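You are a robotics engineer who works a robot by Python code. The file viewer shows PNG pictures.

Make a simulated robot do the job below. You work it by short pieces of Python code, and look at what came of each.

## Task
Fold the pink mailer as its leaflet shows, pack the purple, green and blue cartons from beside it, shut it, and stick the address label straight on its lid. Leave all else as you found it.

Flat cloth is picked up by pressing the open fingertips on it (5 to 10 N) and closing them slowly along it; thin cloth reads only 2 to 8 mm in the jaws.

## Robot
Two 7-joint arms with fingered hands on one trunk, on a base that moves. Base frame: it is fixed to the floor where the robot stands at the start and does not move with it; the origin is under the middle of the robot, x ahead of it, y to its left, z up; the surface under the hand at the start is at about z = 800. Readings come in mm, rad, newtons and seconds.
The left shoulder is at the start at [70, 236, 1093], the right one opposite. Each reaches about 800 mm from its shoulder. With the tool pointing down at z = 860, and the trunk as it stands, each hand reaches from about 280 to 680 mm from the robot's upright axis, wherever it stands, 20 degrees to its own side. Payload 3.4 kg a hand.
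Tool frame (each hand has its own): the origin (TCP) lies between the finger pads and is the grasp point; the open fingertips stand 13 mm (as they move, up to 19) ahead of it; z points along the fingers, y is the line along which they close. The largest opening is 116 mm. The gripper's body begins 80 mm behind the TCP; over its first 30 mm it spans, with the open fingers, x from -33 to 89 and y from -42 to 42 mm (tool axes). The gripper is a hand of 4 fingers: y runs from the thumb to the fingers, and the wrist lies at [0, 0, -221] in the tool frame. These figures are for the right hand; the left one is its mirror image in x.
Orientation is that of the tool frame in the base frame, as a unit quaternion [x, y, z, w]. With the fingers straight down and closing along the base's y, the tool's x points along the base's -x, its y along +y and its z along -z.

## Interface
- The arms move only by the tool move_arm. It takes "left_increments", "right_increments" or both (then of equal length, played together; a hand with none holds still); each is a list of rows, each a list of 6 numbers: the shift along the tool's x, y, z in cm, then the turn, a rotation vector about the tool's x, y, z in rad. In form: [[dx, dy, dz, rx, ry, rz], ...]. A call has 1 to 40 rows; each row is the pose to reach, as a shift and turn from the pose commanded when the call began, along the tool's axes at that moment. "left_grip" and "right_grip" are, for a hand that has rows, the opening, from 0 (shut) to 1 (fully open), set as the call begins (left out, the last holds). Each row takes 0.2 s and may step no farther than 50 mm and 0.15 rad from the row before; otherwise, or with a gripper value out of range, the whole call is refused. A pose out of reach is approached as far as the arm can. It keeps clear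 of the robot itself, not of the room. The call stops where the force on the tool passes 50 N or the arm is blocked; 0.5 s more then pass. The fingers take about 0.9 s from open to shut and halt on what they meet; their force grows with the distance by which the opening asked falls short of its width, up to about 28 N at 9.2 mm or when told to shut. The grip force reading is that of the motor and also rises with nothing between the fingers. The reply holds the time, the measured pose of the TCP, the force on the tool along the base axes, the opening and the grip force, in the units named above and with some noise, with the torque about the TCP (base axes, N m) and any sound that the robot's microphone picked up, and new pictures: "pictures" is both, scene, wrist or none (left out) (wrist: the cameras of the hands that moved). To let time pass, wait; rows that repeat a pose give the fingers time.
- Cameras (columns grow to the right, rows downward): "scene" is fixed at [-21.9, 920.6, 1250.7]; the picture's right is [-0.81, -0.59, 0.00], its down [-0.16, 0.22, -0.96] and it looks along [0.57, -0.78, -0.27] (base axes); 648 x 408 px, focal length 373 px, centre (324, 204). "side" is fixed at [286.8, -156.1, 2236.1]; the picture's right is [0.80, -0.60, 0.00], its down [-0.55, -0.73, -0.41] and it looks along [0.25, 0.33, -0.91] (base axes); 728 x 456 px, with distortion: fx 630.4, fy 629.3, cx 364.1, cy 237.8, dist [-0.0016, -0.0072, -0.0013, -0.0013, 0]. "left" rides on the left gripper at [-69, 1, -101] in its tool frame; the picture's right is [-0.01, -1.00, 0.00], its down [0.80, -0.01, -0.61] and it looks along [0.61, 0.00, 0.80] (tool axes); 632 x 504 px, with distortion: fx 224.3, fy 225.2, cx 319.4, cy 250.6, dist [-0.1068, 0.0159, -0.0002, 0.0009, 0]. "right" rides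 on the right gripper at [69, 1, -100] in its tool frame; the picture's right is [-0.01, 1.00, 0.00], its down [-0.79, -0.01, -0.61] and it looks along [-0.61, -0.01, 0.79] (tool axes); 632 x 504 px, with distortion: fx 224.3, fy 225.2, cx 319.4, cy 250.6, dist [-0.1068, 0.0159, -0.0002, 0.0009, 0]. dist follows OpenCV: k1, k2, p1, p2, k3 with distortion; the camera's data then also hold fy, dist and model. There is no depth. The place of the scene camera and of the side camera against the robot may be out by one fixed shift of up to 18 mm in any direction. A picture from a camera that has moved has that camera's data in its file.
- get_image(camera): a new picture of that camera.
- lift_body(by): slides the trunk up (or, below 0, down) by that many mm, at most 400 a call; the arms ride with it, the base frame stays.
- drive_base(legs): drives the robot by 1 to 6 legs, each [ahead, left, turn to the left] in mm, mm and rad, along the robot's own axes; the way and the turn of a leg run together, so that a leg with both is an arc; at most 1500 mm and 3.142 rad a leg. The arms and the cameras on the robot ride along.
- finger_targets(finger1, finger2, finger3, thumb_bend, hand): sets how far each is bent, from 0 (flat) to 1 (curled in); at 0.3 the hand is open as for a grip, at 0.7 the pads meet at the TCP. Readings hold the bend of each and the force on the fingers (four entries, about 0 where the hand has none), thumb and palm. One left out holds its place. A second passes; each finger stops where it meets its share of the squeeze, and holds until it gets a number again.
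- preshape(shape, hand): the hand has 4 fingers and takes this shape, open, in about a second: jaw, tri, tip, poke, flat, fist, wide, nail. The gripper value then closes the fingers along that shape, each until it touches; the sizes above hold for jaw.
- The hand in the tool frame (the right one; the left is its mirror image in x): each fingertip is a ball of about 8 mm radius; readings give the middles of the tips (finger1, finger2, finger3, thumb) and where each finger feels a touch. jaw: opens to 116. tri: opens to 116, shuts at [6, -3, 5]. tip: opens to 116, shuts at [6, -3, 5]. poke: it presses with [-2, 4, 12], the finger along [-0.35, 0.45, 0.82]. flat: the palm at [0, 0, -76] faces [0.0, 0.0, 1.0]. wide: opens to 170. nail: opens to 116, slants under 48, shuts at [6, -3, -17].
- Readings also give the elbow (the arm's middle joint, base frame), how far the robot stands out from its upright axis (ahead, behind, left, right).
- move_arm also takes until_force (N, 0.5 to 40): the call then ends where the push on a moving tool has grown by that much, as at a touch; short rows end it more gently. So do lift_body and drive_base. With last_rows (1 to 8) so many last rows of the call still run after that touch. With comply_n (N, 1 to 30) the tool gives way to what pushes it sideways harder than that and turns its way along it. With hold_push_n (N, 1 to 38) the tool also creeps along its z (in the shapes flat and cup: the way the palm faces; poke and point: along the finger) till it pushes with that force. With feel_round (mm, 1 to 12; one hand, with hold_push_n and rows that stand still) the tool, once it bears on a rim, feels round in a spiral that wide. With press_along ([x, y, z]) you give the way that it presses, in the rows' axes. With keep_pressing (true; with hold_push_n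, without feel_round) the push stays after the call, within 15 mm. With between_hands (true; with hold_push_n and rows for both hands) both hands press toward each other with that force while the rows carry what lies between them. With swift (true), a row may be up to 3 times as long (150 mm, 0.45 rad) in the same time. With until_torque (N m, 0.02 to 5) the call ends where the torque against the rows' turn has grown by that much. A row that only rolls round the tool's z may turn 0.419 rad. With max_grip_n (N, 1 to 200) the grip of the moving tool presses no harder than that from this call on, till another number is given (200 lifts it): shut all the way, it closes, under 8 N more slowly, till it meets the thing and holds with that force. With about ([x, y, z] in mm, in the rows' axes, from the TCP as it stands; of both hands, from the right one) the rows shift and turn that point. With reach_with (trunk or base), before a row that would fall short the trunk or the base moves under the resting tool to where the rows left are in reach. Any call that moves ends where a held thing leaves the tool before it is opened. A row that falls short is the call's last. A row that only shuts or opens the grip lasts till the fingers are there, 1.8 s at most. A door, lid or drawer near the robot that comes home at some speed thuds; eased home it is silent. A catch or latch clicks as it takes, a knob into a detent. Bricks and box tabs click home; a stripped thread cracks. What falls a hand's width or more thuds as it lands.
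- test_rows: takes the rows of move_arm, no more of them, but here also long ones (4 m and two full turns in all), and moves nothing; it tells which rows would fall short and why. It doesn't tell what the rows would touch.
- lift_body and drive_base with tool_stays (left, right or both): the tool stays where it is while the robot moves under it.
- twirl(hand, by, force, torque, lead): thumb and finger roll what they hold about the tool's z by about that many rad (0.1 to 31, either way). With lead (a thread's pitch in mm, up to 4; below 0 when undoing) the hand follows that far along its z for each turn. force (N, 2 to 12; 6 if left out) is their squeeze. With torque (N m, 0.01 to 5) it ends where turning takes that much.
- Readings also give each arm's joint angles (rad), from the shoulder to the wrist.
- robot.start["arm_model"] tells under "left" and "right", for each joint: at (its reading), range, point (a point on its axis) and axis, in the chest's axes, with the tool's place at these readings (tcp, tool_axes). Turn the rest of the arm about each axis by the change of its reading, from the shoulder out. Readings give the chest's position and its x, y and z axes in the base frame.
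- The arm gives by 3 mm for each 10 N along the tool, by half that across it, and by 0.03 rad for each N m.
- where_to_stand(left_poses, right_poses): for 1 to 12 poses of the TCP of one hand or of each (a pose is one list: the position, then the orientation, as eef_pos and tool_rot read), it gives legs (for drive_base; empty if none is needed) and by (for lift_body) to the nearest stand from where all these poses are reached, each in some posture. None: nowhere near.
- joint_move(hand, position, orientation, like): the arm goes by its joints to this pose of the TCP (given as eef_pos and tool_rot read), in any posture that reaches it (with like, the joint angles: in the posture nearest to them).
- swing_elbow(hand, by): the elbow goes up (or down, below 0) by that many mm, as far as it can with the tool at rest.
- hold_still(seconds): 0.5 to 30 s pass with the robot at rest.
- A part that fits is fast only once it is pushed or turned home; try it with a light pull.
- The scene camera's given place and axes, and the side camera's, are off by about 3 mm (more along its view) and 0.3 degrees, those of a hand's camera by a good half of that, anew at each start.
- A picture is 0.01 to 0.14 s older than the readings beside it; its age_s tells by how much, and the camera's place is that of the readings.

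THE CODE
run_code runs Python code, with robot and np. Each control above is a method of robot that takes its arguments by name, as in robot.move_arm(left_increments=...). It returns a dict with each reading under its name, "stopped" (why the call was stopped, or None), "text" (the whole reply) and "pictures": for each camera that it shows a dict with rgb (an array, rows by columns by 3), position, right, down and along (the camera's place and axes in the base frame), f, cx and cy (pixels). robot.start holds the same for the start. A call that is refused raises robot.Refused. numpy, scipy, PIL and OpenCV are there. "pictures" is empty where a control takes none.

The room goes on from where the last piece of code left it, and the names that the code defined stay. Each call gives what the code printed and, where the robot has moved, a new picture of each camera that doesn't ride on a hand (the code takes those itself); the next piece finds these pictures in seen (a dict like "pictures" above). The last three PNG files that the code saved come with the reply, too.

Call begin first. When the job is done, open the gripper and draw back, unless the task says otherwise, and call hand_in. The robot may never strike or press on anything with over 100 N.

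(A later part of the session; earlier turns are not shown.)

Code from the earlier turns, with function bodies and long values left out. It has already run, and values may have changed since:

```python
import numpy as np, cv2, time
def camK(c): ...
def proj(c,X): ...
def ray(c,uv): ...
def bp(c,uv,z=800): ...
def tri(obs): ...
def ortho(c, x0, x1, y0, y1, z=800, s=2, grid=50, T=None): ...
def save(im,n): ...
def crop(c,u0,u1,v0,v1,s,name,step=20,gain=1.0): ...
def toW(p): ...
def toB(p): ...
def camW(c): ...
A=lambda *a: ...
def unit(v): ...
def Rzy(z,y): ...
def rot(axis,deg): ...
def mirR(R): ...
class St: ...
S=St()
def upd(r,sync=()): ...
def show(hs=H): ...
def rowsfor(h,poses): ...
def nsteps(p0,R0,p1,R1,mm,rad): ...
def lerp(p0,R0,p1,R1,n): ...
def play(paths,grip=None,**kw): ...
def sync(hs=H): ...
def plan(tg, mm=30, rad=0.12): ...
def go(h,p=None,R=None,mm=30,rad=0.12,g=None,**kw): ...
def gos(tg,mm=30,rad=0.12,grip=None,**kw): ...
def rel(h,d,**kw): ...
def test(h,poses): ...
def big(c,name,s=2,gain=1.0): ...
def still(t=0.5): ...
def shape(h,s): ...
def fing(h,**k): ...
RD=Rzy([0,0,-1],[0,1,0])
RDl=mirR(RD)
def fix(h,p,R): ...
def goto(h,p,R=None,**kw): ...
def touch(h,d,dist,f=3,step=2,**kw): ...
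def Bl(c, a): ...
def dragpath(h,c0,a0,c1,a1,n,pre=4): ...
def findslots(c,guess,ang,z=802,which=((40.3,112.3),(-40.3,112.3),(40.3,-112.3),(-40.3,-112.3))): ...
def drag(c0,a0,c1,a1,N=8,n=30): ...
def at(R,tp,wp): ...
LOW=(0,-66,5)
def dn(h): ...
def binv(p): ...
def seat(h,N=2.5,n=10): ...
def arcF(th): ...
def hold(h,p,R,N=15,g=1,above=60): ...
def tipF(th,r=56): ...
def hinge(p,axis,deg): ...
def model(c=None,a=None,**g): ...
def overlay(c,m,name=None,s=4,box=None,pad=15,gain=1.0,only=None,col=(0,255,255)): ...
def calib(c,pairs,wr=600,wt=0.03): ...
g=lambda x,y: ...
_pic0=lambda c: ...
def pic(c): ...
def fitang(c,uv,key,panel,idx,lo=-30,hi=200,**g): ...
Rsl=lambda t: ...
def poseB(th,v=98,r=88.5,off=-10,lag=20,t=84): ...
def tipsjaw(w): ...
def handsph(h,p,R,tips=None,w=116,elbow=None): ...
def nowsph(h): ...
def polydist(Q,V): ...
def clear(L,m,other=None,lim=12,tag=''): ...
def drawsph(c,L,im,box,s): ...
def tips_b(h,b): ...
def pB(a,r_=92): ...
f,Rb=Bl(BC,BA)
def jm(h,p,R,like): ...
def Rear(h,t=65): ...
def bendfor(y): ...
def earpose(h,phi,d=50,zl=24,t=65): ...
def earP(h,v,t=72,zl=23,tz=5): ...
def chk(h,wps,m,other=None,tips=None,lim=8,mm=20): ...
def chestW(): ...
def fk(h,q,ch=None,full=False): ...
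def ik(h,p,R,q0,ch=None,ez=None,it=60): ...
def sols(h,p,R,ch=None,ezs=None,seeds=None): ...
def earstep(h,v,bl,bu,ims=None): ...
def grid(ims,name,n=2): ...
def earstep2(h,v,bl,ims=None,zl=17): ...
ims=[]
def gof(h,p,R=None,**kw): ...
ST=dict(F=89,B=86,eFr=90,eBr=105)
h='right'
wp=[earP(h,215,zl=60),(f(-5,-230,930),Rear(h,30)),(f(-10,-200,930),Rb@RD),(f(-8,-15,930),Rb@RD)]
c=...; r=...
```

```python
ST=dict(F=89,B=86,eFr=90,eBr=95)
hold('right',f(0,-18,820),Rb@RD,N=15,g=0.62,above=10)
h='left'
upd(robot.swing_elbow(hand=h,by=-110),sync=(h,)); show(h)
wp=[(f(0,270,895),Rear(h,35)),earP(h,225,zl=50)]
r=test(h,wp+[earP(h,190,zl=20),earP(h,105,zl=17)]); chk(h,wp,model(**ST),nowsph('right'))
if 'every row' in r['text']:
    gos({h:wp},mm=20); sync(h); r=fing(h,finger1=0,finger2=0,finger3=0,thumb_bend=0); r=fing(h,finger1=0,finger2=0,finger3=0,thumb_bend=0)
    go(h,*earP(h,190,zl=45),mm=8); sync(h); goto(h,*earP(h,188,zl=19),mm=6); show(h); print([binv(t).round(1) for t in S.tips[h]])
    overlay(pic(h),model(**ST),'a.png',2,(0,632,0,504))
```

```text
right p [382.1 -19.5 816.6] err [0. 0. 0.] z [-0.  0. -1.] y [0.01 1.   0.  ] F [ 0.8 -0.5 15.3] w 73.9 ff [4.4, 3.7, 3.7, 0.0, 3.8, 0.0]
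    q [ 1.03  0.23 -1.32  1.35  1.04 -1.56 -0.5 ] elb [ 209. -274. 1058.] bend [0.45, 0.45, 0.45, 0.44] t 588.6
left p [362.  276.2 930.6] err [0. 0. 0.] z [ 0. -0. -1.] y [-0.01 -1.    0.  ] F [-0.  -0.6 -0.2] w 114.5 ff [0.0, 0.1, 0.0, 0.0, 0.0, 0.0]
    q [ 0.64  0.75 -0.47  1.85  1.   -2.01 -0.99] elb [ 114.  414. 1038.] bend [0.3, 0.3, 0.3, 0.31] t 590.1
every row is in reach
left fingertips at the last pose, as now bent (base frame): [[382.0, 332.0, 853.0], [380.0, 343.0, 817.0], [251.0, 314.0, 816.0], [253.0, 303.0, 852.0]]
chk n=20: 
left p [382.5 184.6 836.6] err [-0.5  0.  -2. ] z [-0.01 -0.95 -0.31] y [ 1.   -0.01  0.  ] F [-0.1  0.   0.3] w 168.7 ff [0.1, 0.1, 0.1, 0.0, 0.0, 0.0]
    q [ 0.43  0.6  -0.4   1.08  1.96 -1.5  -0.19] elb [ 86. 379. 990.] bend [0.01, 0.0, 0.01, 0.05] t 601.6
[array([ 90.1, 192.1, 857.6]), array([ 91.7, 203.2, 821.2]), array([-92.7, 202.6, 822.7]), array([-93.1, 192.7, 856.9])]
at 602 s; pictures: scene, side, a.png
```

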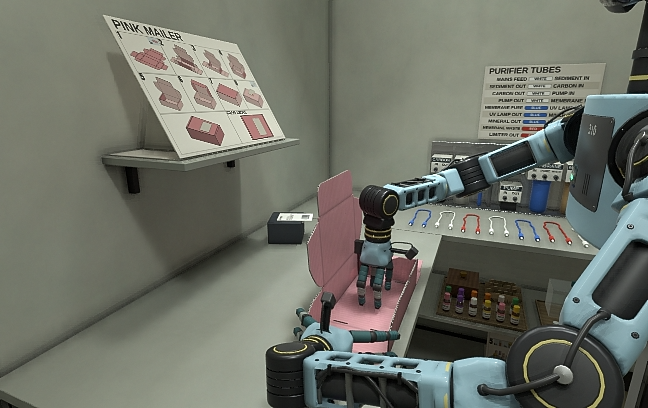

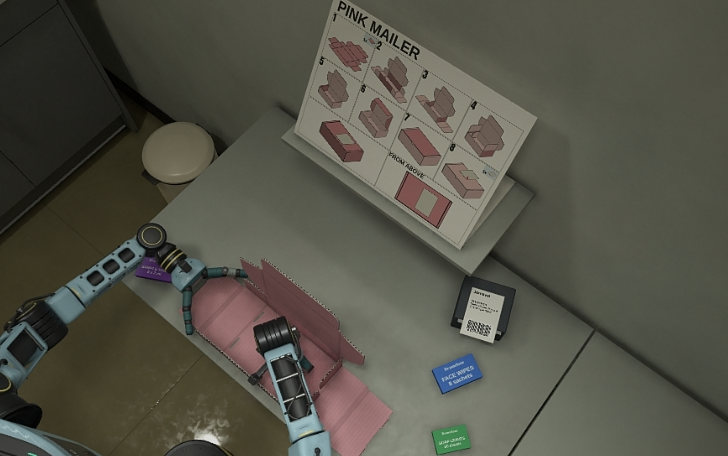

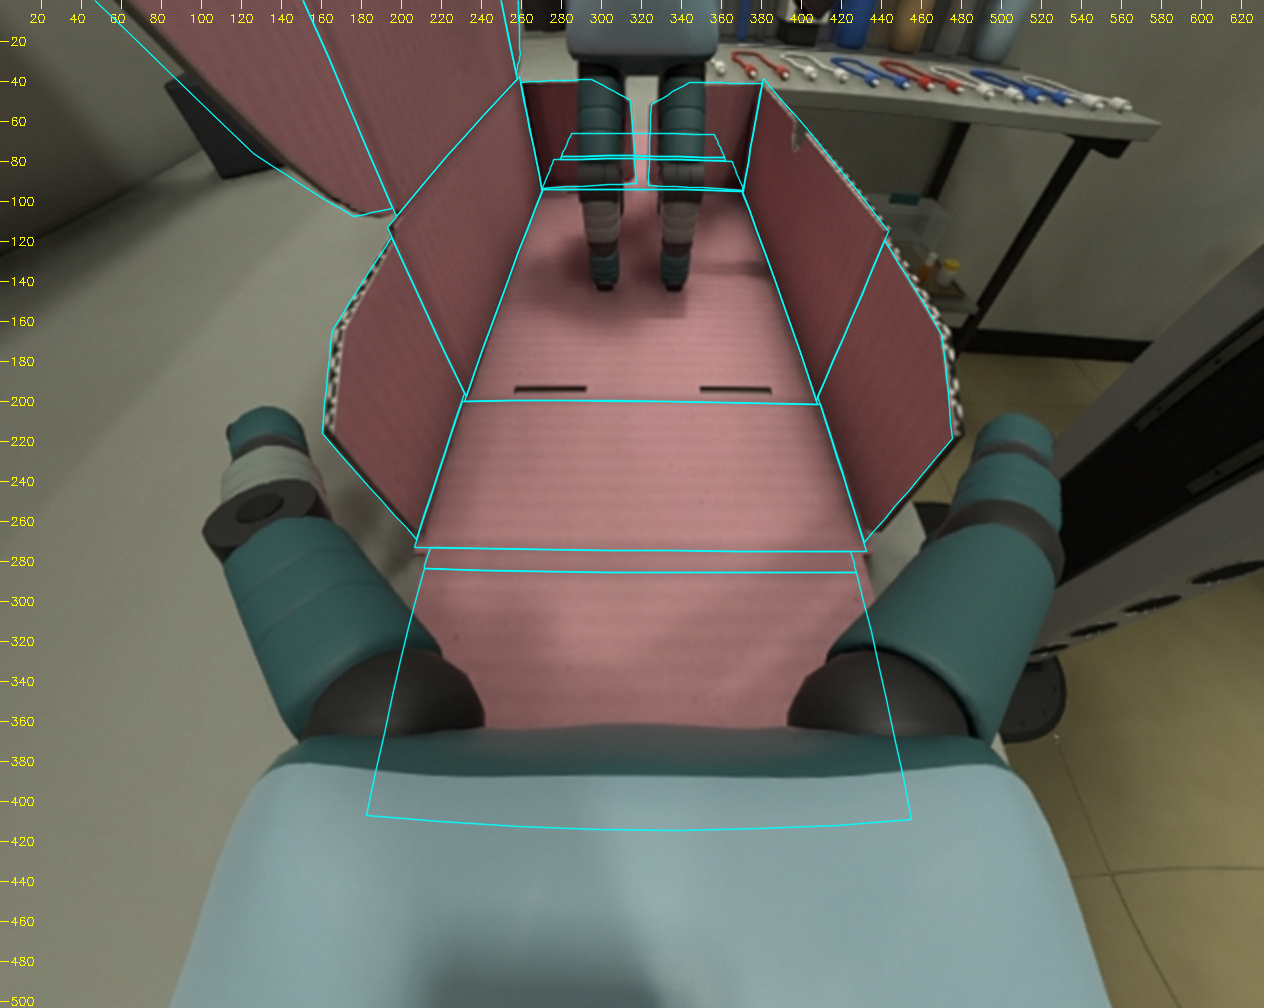

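```python
ims=[]; ok=True
for v,b in ((166,0.15),(167,0.24),(170,0.33),(168,0.42),(162,0.49),(152,0.54),(143,0.57)):
    ok=earstep2(h,v,b,ims if b in (0.33,0.49,0.57) else None,zl=18)
    if not ok: break
if ok:
    for k in range(2):
        r=fing(h,finger1=0.57); r=fing(h,thumb_bend=0.57)
    print([binv(t).round(0).tolist() for t in S.tips[h]],r[h+'_finger forces'])
    ims.append(crop(pic(h),90,550,60,380,1.5,None,step=0))
grid(ims,'a.png')
```

```text
166 0.15 [[82.0, 176.0, 820.0], [-82.0, 174.0, 818.0]] [0.0, 0.5, 0.6, 0.0, 0.0, 0.0] [0.14 0.17 0.2 ]
  STOPPED: stopped in row 1 (left hand): the held thing left the tool; the commanded pose is now the measured one
167 0.24 [[71.0, 169.0, 817.0], [-71.0, 170.0, 819.0]] [0.1, 0.6, 0.7, 0.0, 0.0, 0.0] [-0.15  0.65  1.3 ]
170 0.33 [[58.0, 167.0, 816.0], [-65.0, 171.0, 818.0]] [0.0, 0.6, 0.7, 0.1, 0.0, 0.0] [ 0.22  0.05 -0.8 ]
168 0.42 [[45.0, 167.0, 816.0], [-52.0, 166.0, 816.0]] [0.1, 1.0, 1.0, 0.0, 0.1, 0.0] [ 0.58  0.68 -0.7 ]
162 0.49 [[39.0, 162.0, 817.0], [-36.0, 160.0, 817.0]] [0.0, 0.8, 0.8, 0.1, 0.0, 0.0] [0.26 1.07 0.4 ]
152 0.54 [[26.0, 150.0, 815.0], [-22.0, 152.0, 816.0]] [0.0, 0.8, 0.7, 0.1, 0.1, 0.0] [ 0.67  0.66 -0.2 ]
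143 0.57 [[31.0, 141.0, 818.0], [-32.0, 141.0, 817.0]] [0.0, 0.8, 0.7, 0.0, 0.0, 0.0] [0.23 1.38 0.3 ]
[[33.0, 131.0, 854.0], [27.0, 142.0, 817.0], [-26.0, 141.0, 817.0], [-30.0, 131.0, 853.0]] [0.7, 0.0, 0.1, 0.1, 0.8, 0.0]
at 630 s; pictures: scene, side, a.png
```

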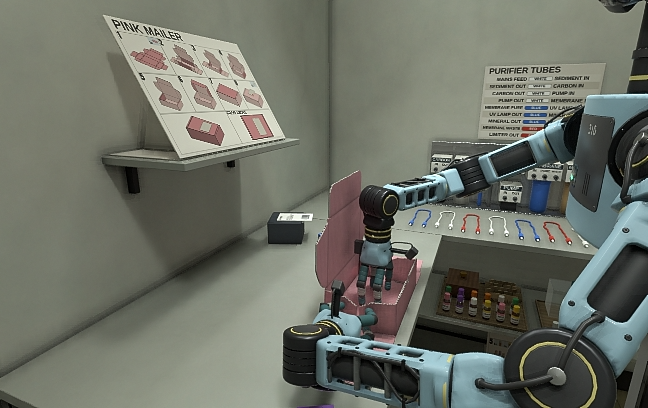

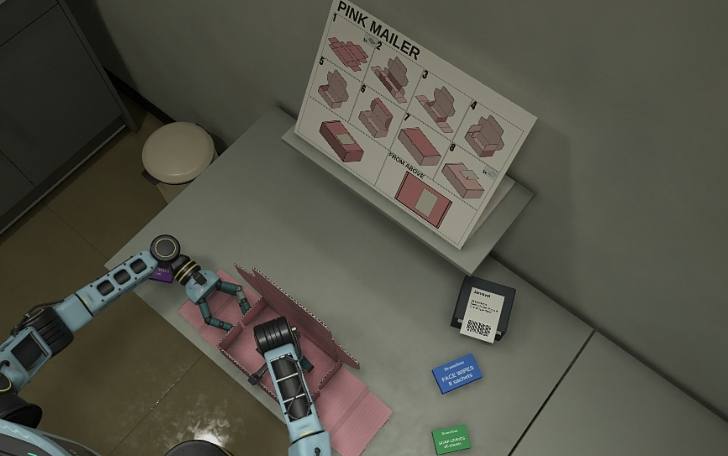

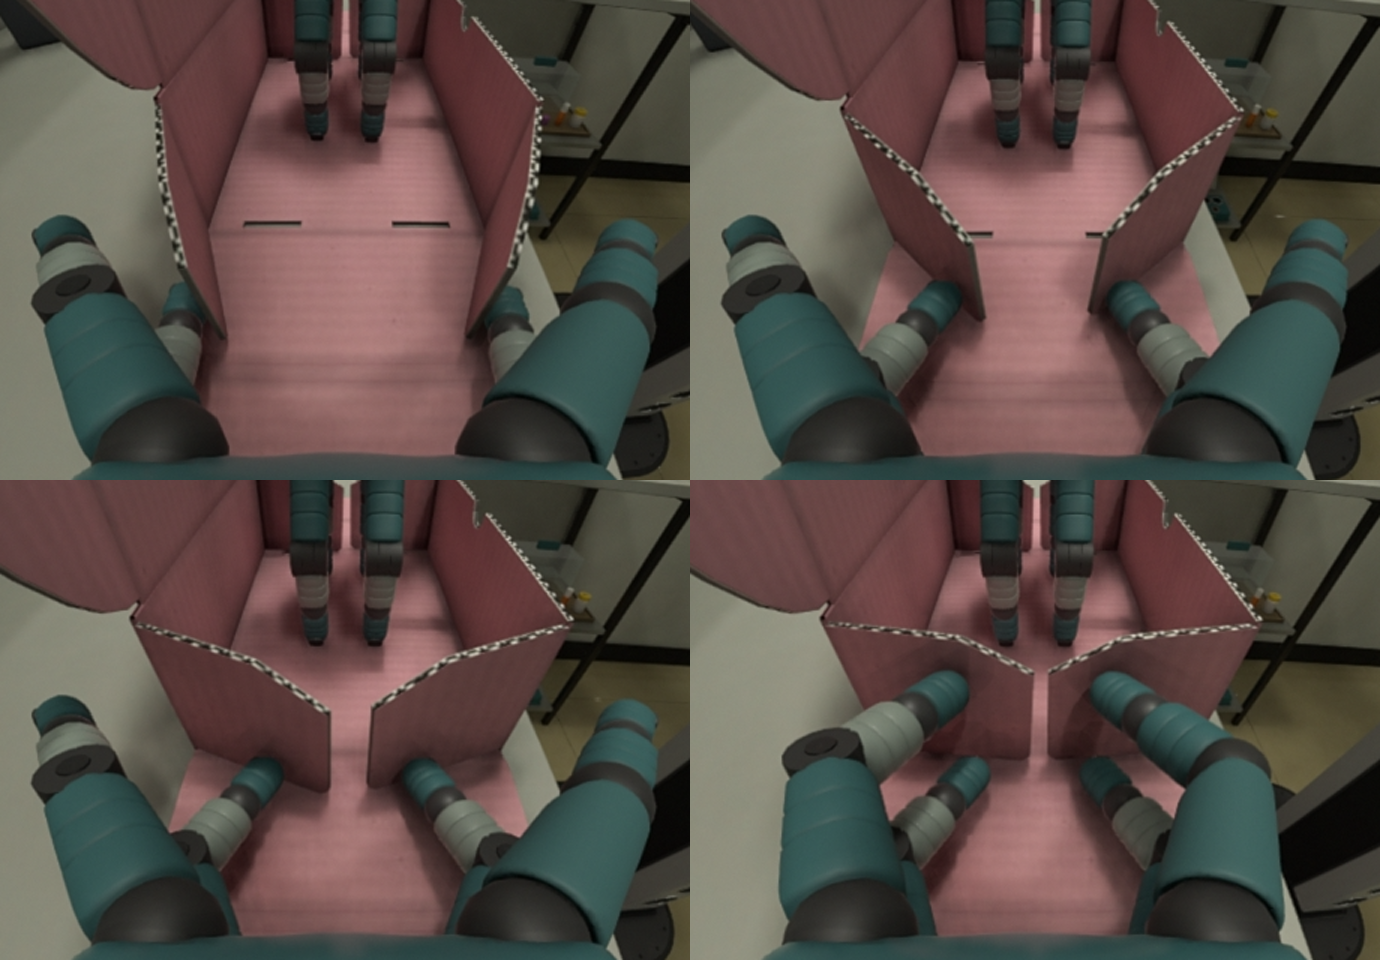

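```python
gof(h,*earP(h,107,zl=18),mm=3); r=still(0.8); print([binv(t).round(0).tolist() for t in S.tips[h]],r[h+'_finger forces'],S.F[h])
gof(h,*earP(h,170,zl=25),mm=4); still(0.6)
ST=dict(F=89,B=88,eFr=90,eBr=95,eFl=92,eBl=92)
c=pic(h); overlay(c,model(**ST),'b.png',2.5,(90,550,20,380))
```

```text
[[26.0, 95.0, 854.0], [26.0, 104.0, 817.0], [-27.0, 103.0, 817.0], [-24.0, 94.0, 853.0]] [0.6, 0.1, 0.1, 0.0, 0.7, 0.0] [ 0.4   1.24 -0.3 ]
  STOPPED: stopped in row 7 (left hand): the held thing left the tool; the commanded pose is now the measured one
  STOPPED: stopped in row 3 (left hand): the held thing left the tool; the commanded pose is now the measured one
  STOPPED: stopped in row 3 (left hand): the held thing left the tool; the commanded pose is now the measured one
at 638 s; pictures: scene, side, b.png
```

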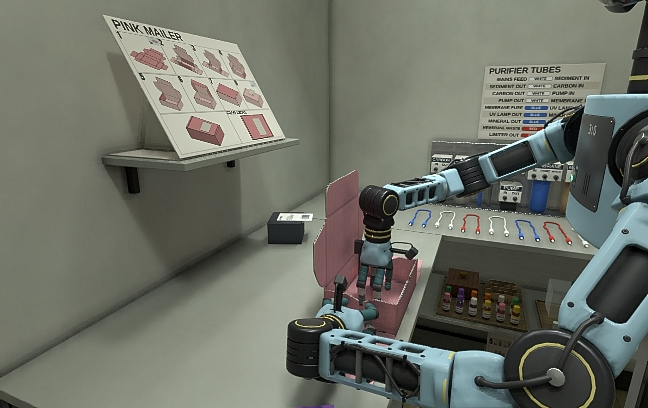

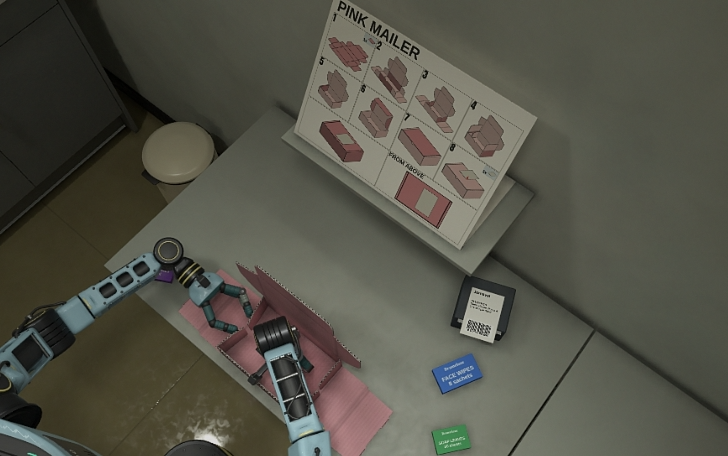

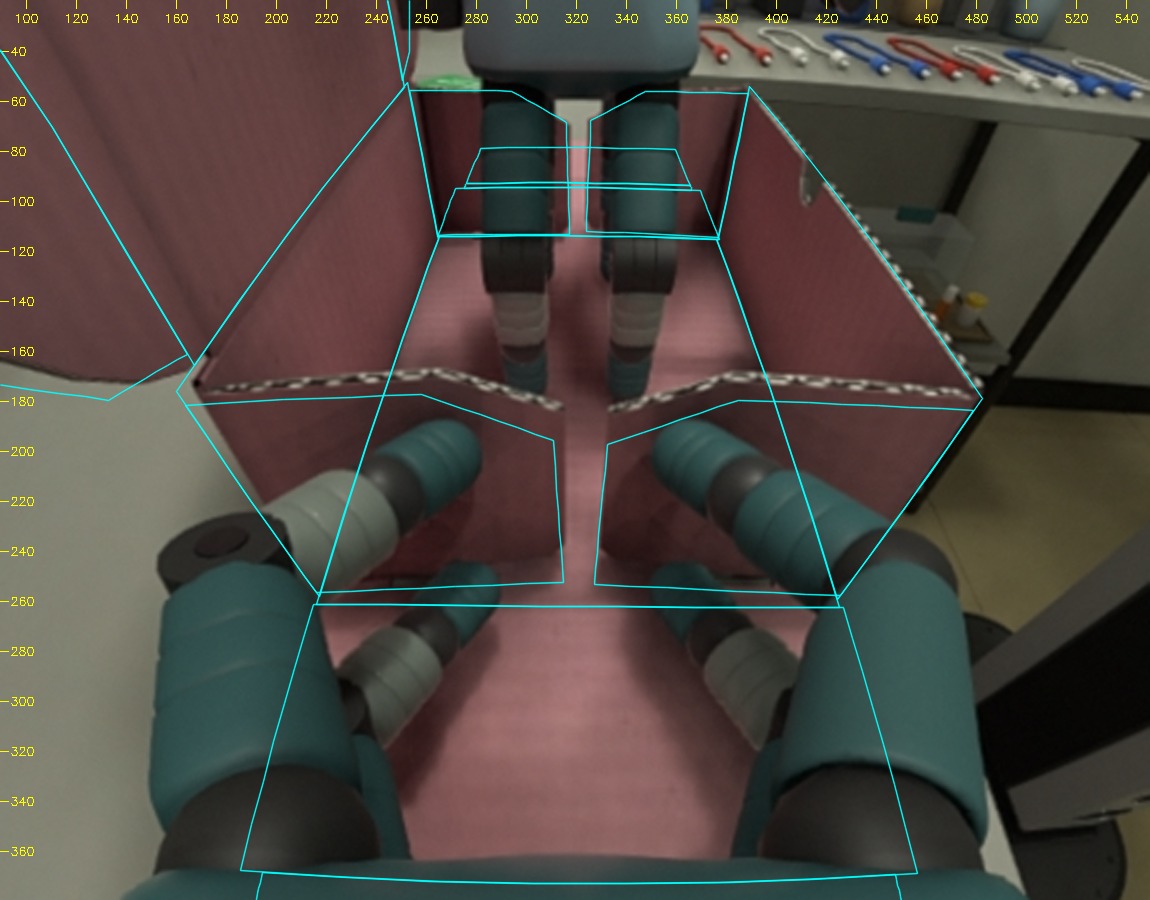

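```python
def gof(h,p,R=None,**kw):
    for k in range(8):
        r=go(h,p,R,**kw)
        if not (r.get('stopped') and 'left the tool' in r['stopped']): break
    return r
gof(h,*earP(h,150,zl=30),mm=5); shape(h,'jaw'); gof(h,*earP(h,200,zl=55),mm=8); still(0.6)
ST=dict(F=89,B=90,eFr=90,eBr=95,eFl=95,eBl=95)
c=pic(h); overlay(c,model(**ST),'b.png',2,(0,632,0,504)); overlay(pic('side'),model(**ST),'a.png',4,gain=1.4)
```

```text
STOPPED: stopped in row 1 (left hand): the held thing left the tool; the commanded pose is now the measured one
at 644 s; pictures: scene, side, b.png, a.png
```

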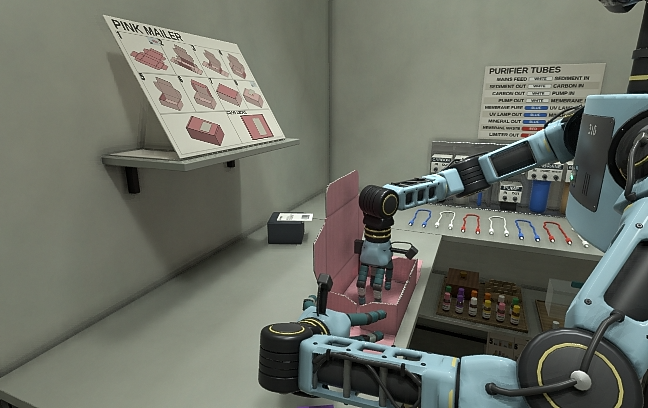

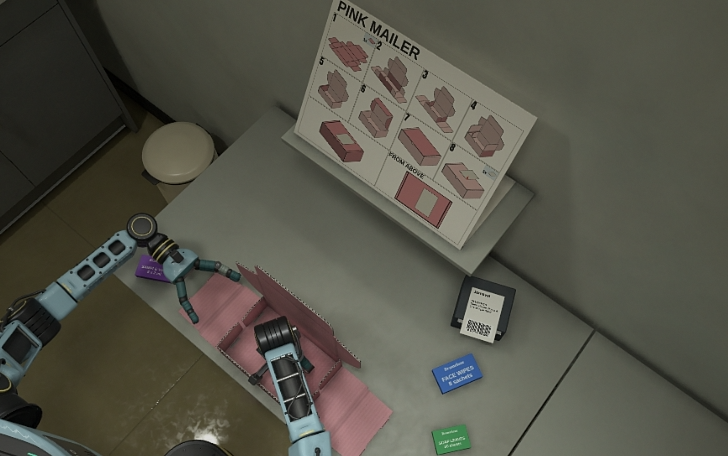

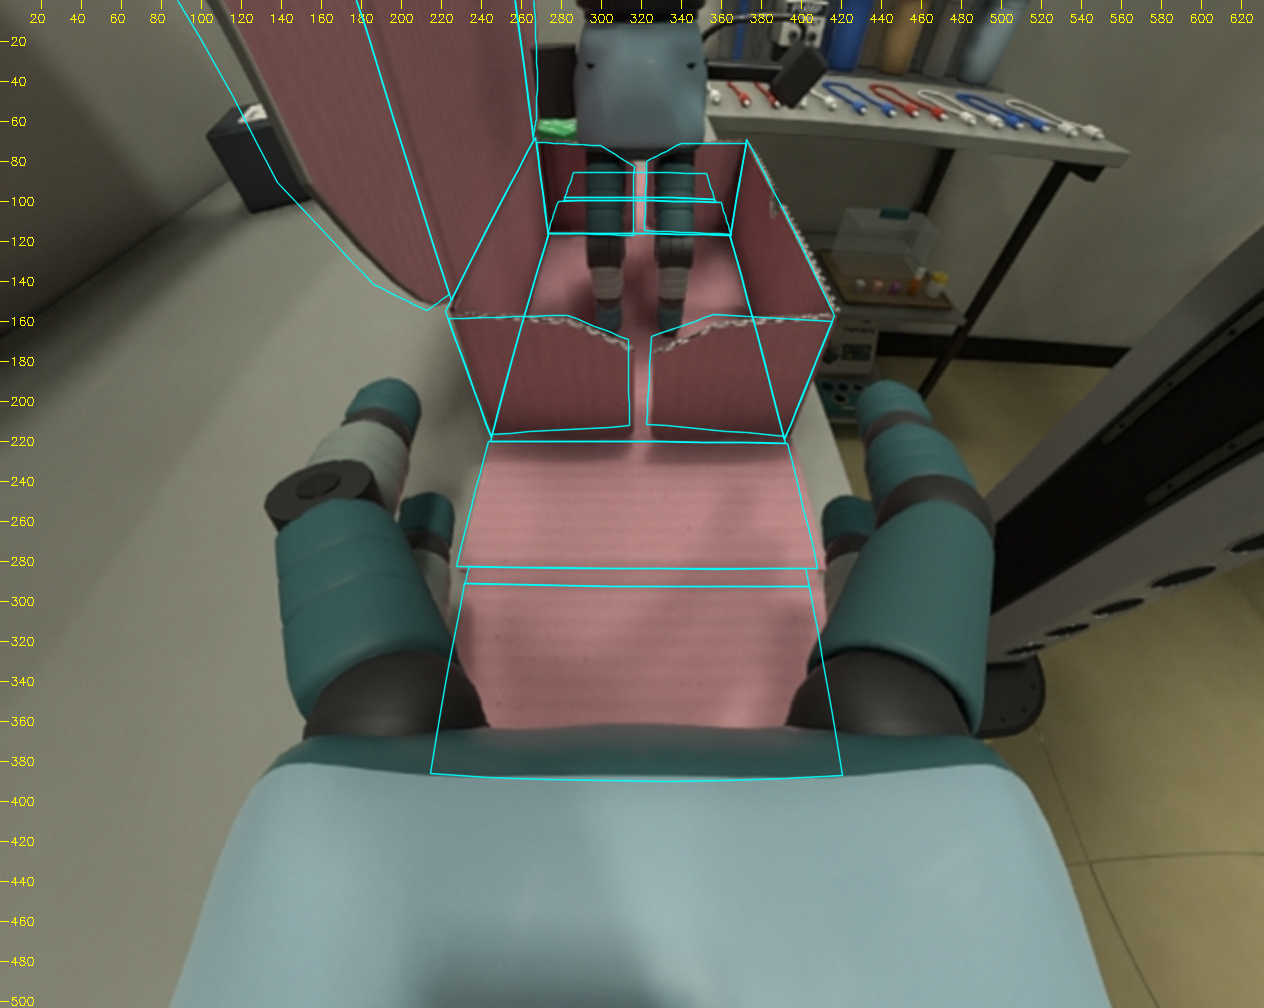

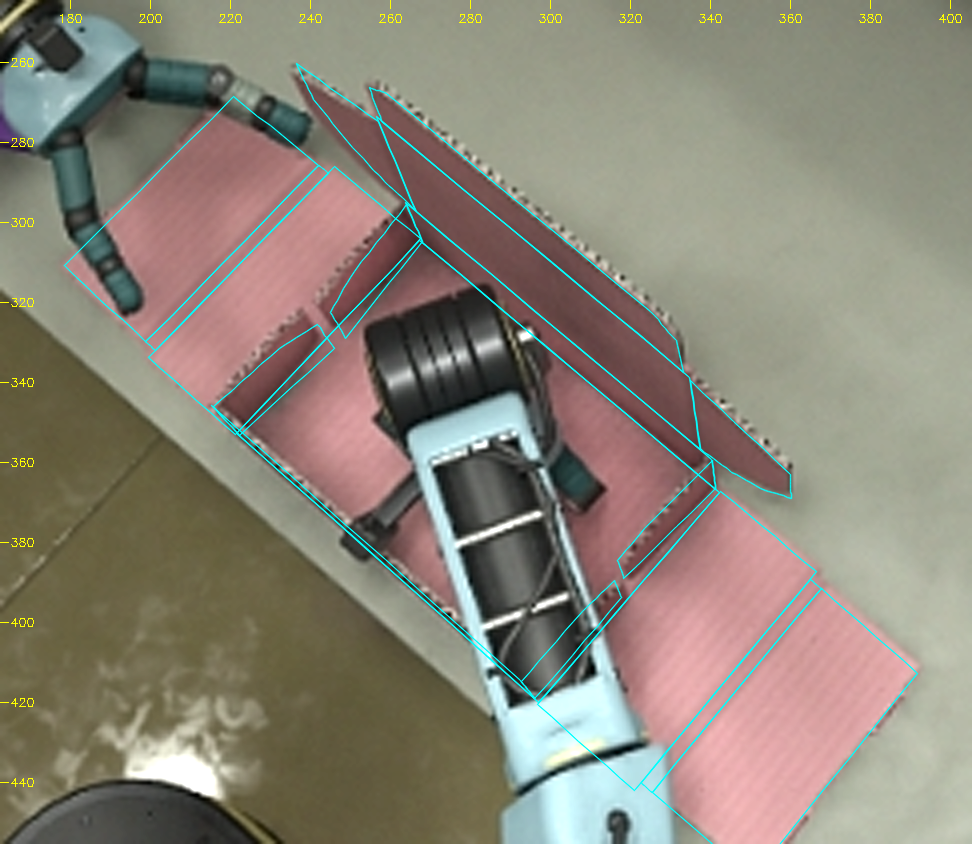

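```python
R_=Rear(h,72); UB=A(-19,66,5)   # upper back finger of the left hand
print([binv(t).round(0).tolist() for t in S.tips[h]])
go(h,at(R_,UB,f(50,215,960)),R_,mm=15); sync(h); goto(h,at(R_,UB,f(52,152,962)),R_,mm=10)
go(h,at(R_,UB,f(80,152,962)),R_,mm=2.5); r=still(0.6); print([binv(t).round(0).tolist() for t in S.tips[h]],r[h+'_finger forces'])
go(h,at(R_,UB,f(60,152,962)),R_,mm=5); go(h,at(R_,UB,f(62,250,940)),R_,mm=15)
ST.update(B=87)
c=pic(h); overlay(c,model(**ST),'b.png',2,(0,632,0,504)); overlay(pic('side'),model(**ST),'a.png',4,gain=1.4)
```

```text
[[65.0, 188.0, 892.0], [65.0, 199.0, 855.0], [-66.0, 200.0, 854.0], [-67.0, 188.0, 891.0]]
[[79.0, 153.0, 963.0], [79.0, 165.0, 927.0], [-53.0, 165.0, 926.0], [-54.0, 153.0, 963.0]] [0.0, 0.3, 0.0, 0.0, 0.0, 0.0]
at 655 s; pictures: scene, side, b.png, a.png
```

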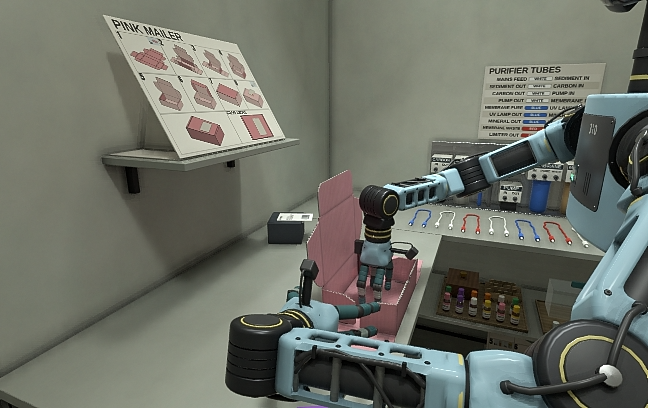

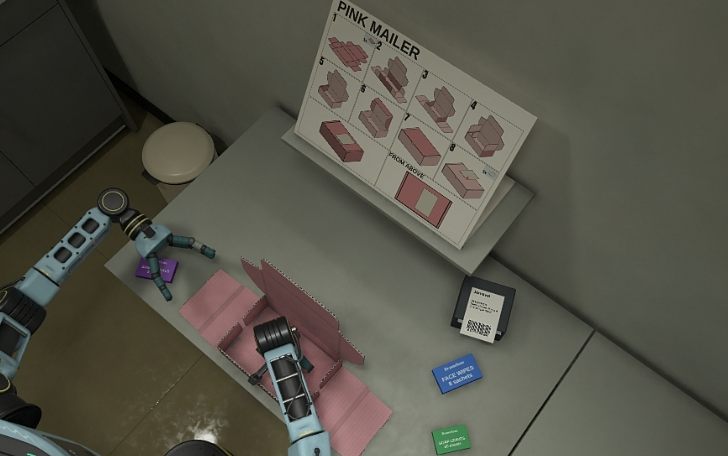

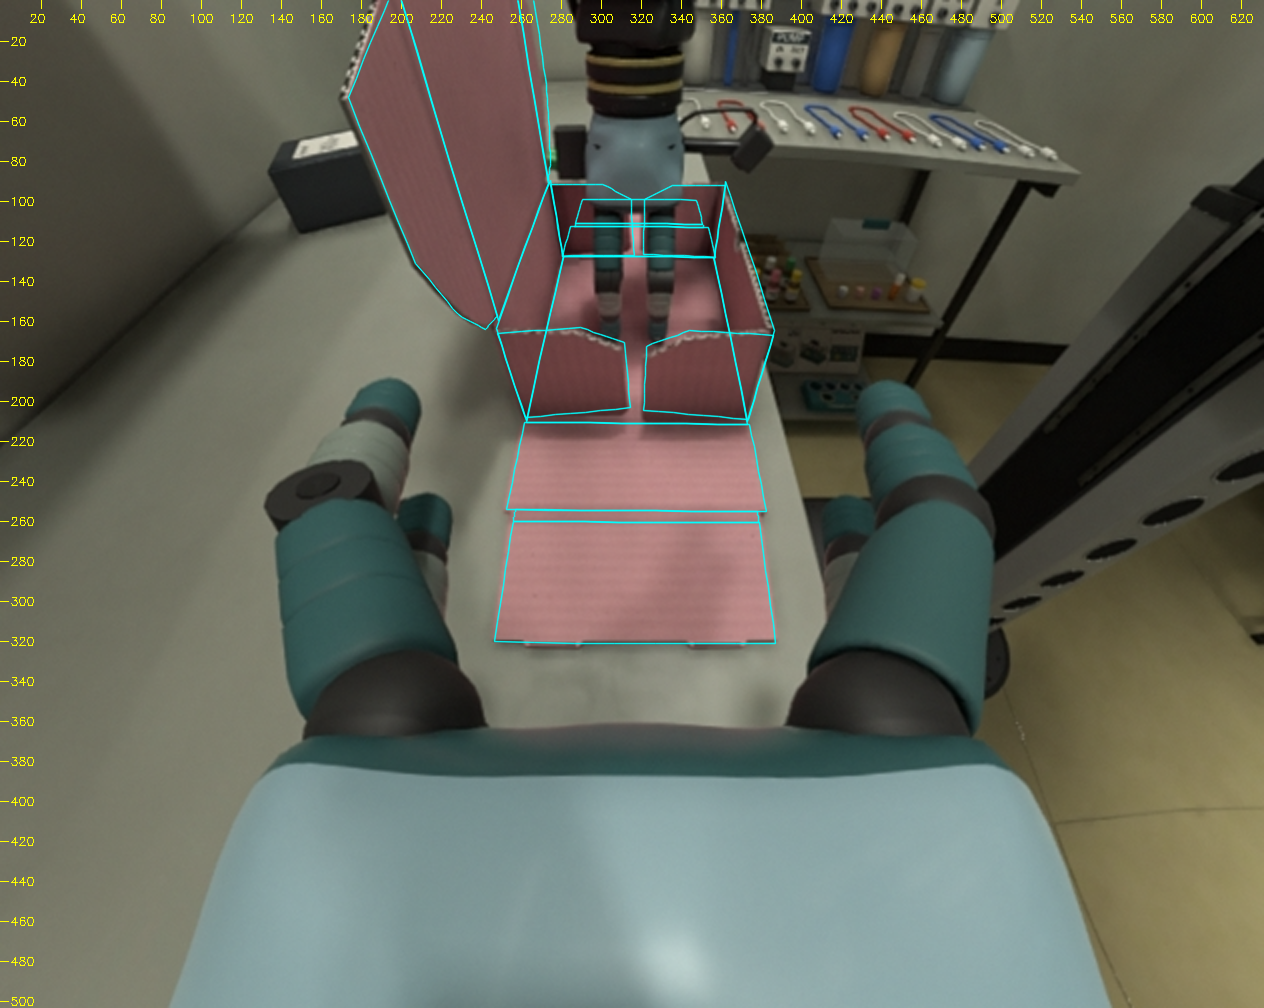

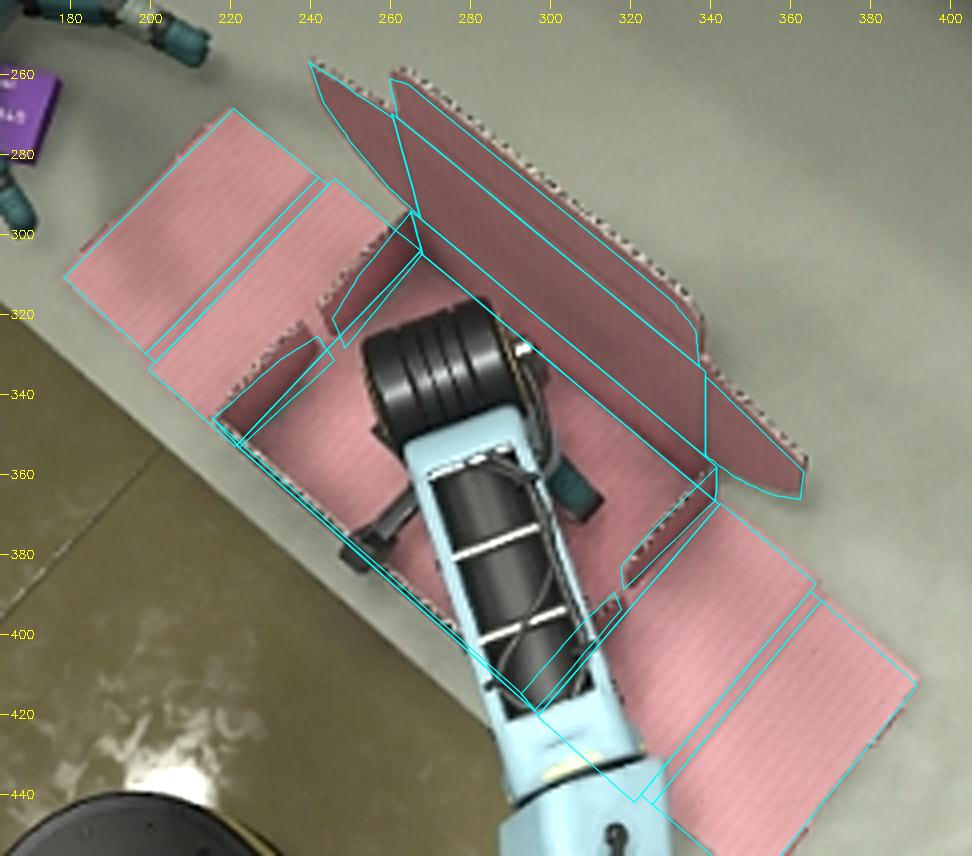

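```python
sync('right'); rel('right',[0,0,12]); sync('right'); hold('right',f(0,-35,820),Rb@RD,N=28,g=0.62,above=8)
h='left'; Rs=Rb@Rsl(59)
wp=[(at(Rs,LOW,f(0,290,870)),Rs),(at(Rs,LOW,f(0,281,814)),Rs)]
r=test(h,wp); chk(h,wp,model(**ST),nowsph('right'),lim=4)
def hookup(h,s):
    r=seat(h,3,12); print([binv(t).round(1) for t in S.tips[h][2:]],S.F[h])
    for k in range(9):
        d=Rb@A(0,-s,0)*(4 if k==0 else 2)
        r=play({h:lerp(S.cp[h],S.cR[h],S.cp[h]+d,S.cR[h],3)+[(S.cp[h]+d,S.cR[h])]*2},hold_push_n=2.5,press_along=dn(h))
        print([binv(t).round(1) for t in S.tips[h][2:]],S.F[h],r[h+'_finger forces'])
        if s*S.F[h][1]>3.3: break
if 'every row' in r['text']:
    gos({h:wp[:1]},mm=20); sync(h); goto(h,*wp[1],mm=10); hookup(h,1)
    big(pic(h),'a.png')
```

```text
right p [382.  -36.4 815.7] err [0. 0. 0.] z [ 0.  0. -1.] y [0.01 1.   0.  ] F [ 0.6 -0.6 29.4] w 72.3 ff [8.6, 6.1, 5.0, 0.0, 8.9, 0.1]
    q [ 1.02  0.28 -1.31  1.38  1.04 -1.56 -0.53] elb [ 205. -285. 1056.] bend [0.45, 0.45, 0.45, 0.45] t 660.2
every row is in reach
left fingertips at the last pose, as now bent (base frame): [[271.0, 430.0, 929.0], [308.0, 439.0, 930.0], [293.0, 505.0, 816.0], [256.0, 496.0, 816.0]]
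chk n=17: 
[array([ 20.4, 280.9, 808.4]), array([-17.4, 281.3, 808.9])] [-0.45  1.14  3.9 ]
[array([ 19.9, 277. , 809.7]), array([-18.2, 276.5, 809.8])] [ 1.19 -0.18  2.2 ] [0.1, 0.0, 2.5, 0.1, 0.1, 0.1]
[array([ 17.8, 276.6, 807.9]), array([-19.2, 276.9, 809. ])] [0.3  1.26 3.2 ] [0.0, 0.0, 2.7, 0.1, 0.0, 0.0]
[array([ 19.8, 274.7, 809.3]), array([-17.6, 274.1, 809.8])] [-0.16  1.48  3.2 ] [0.1, 0.0, 3.6, 0.0, 0.0, 0.0]
[array([ 19.2, 272.5, 808.1]), array([-18.6, 271.3, 810. ])] [-0.69  1.4   2.4 ] [0.1, 0.0, 2.8, 0.0, 0.1, 0.0]
[array([ 19.1, 271.9, 808.5]), array([-19.4, 270.9, 810.8])] [-0.63  2.52  3.5 ] [0.0, 0.1, 2.7, 0.0, 1.3, 0.0]
[array([ 18.8, 270.7, 809.6]), array([-19.7, 269.7, 812. ])] [-0.7  4.8  4.2] [0.0, 0.0, 5.2, 0.1, 0.9, 0.0]
at 678 s; pictures: scene, side, a.png
```

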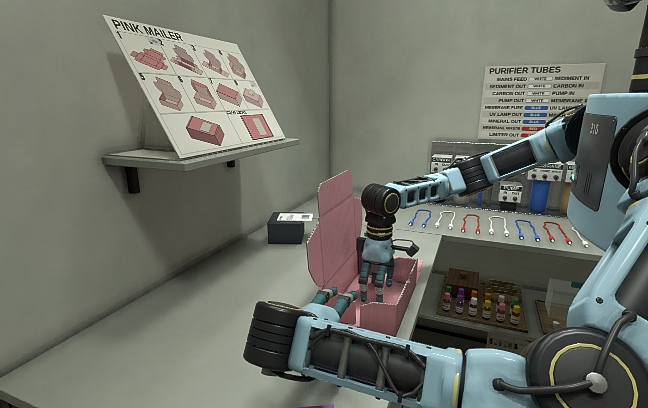

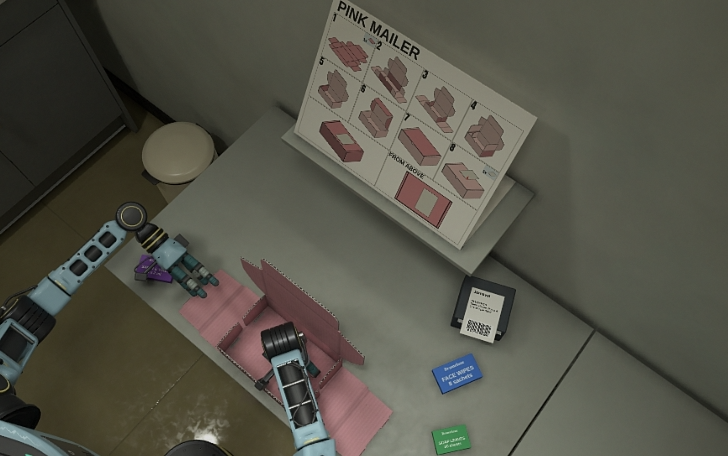

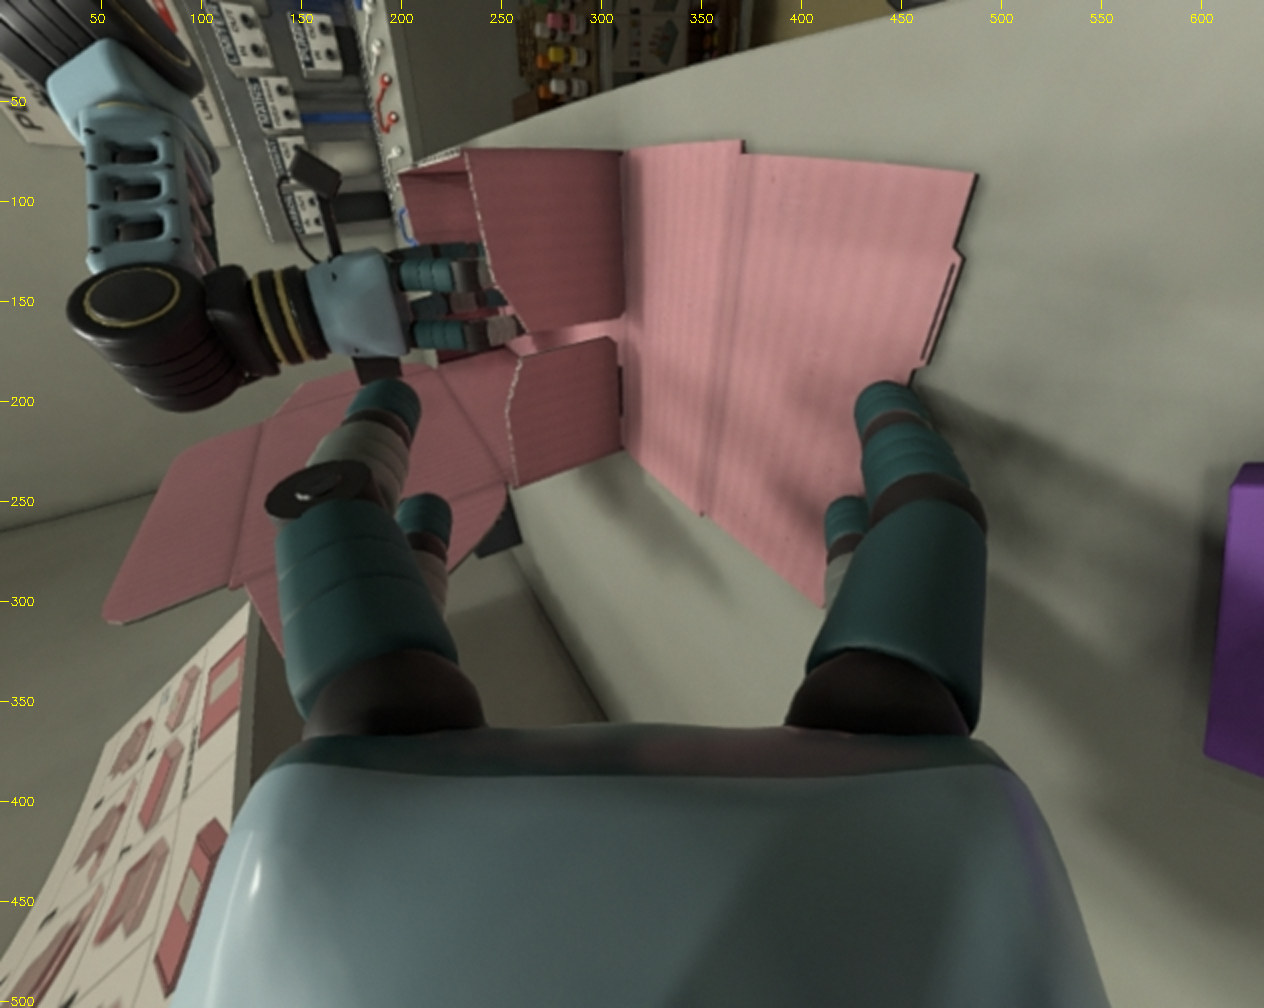

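```python
def hooklift(h,s,dz,N=5,n=None,ims=None):
    z0=S.tips[h][2][2]-809; a=np.arcsin(np.clip((z0+dz/2)/151,0,0.95))
    d=Rb@A(0,-s*np.tan(a),1)*dz; pa=Rb@A(0,-s*np.cos(a),-np.sin(a)); n=n or int(dz/1.5)
    r=play({h:lerp(S.cp[h],S.cR[h],S.cp[h]+d,S.cR[h],n)+[(S.cp[h]+d,S.cR[h])]*2},hold_push_n=N,press_along=list(map(float,S.cR[h].T@pa)))
    print([binv(t).round(1) for t in S.tips[h][2:]],S.F[h],r[h+'_finger forces'])
    if ims is not None: ims.append(crop(pic(h),*((280,560) if h=='left' else (80,360)),40,330,2.2,None,step=0))
    return max(r[h+'_finger forces'])>0.6
rel(h,Rb@A(0,-1,0),mm=1); sync(h)
ims=[]
for dz in (8,10,12,15):
    if not hooklift(h,1,dz,5,ims=ims): break
grid(ims,'a.png')
```

```text
[array([ 18.8, 269.3, 816.1]), array([-19. , 269.4, 817. ])] [-1.75  5.15 -0.3 ] [0.0, 0.0, 5.5, 0.0, 2.4, 0.1]
[array([ 17.5, 269. , 826.3]), array([-20. , 268.8, 827.8])] [-2.44  4.39  0.2 ] [0.0, 0.1, 6.5, 0.0, 0.8, 0.0]
[array([ 20. , 265.3, 839.7]), array([-17.8, 265. , 840. ])] [-1.42  3.94  1.2 ] [0.1, 0.1, 4.9, 0.0, 0.3, 0.0]
[array([ 18.8, 247.2, 852.3]), array([-18.6, 246.5, 852.1])] [-0.42  1.23 -1.1 ] [0.0, 0.1, 0.1, 0.0, 0.0, 0.0]
at 687 s; pictures: scene, side, a.png
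```

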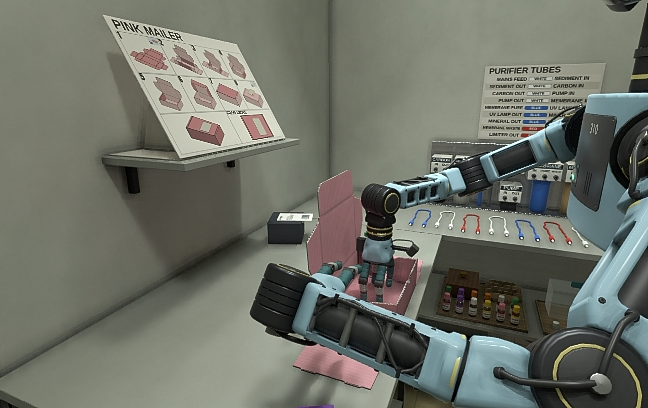

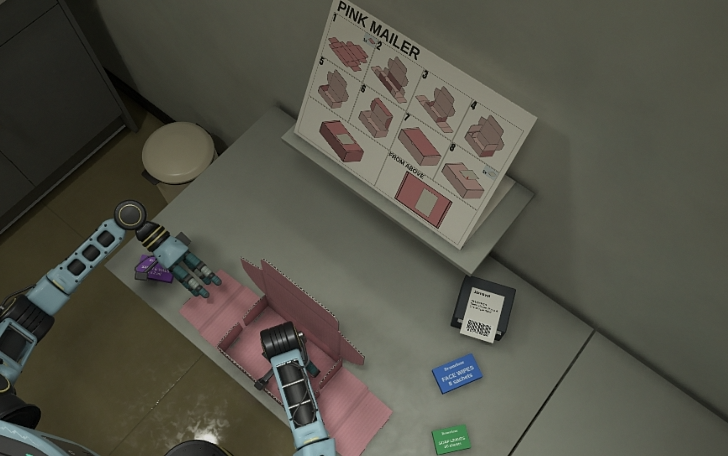

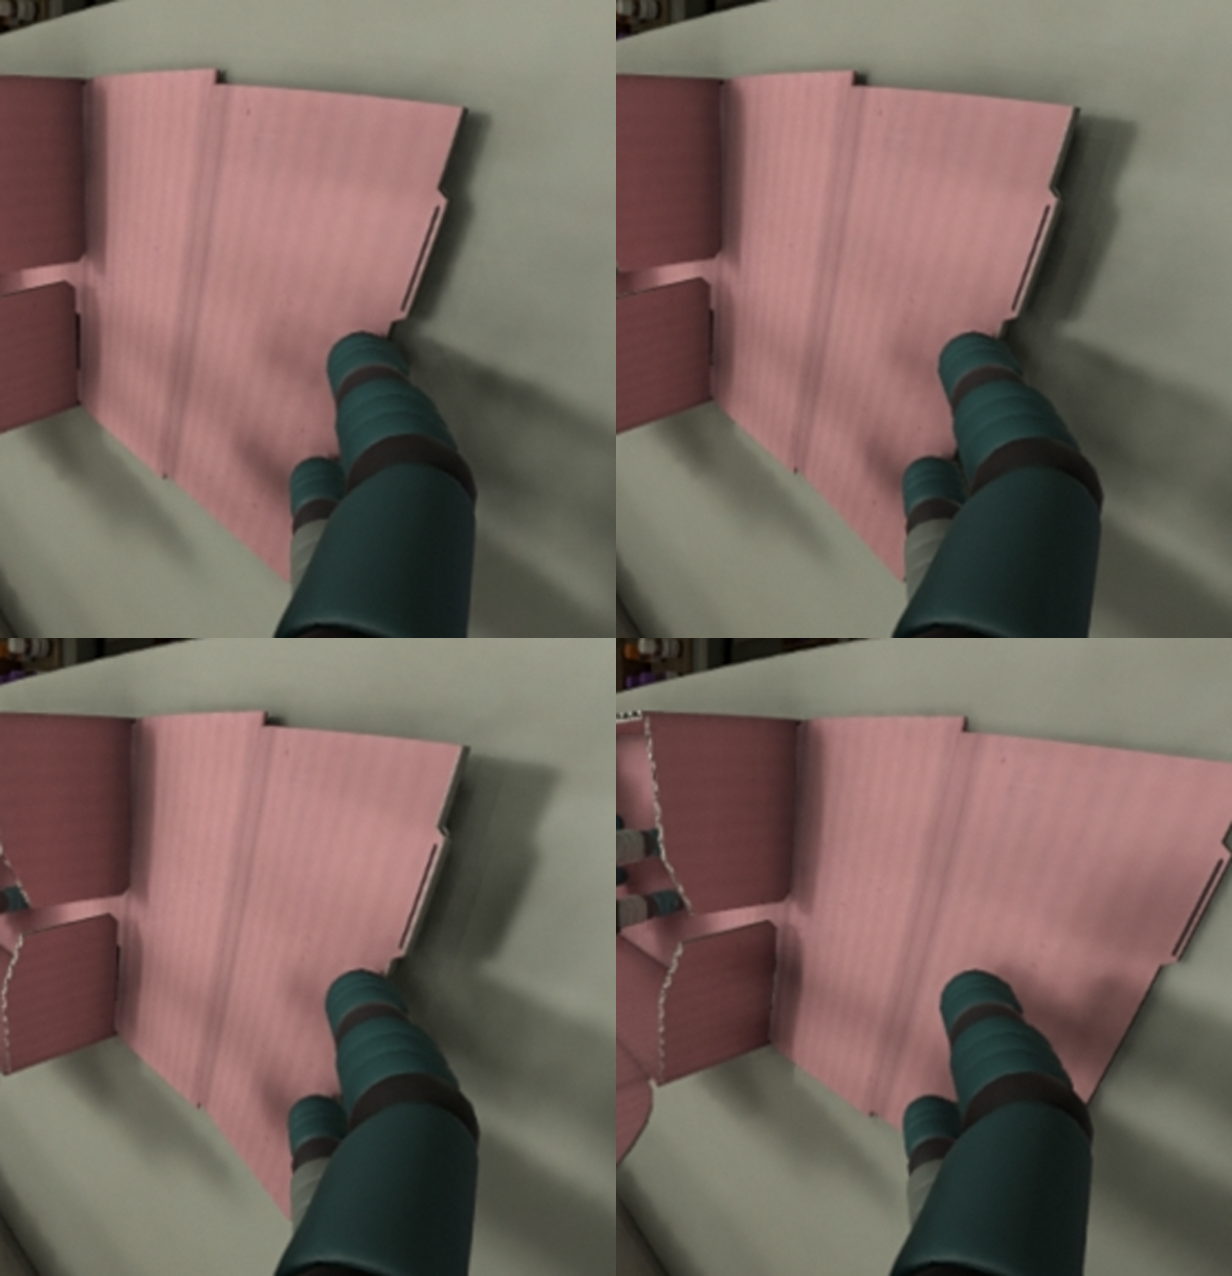

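```python
go(h,at(Rs,LOW,f(0,295,850)),Rs,mm=10); sync(h)
c=pic(h); cs=pic('scene')
overlay(c,model(**ST,sl=4,pl=1,il=1),'a.png',2.5,(200,632,0,400),only=['sl','pl','il']); overlay(cs,model(**ST,sl=4,pl=1,il=1),'b.png',7,(270,420,310,408),only=['sl','pl','il'])
```

```text
at 689 s; pictures: scene, side, a.png, b.png
```

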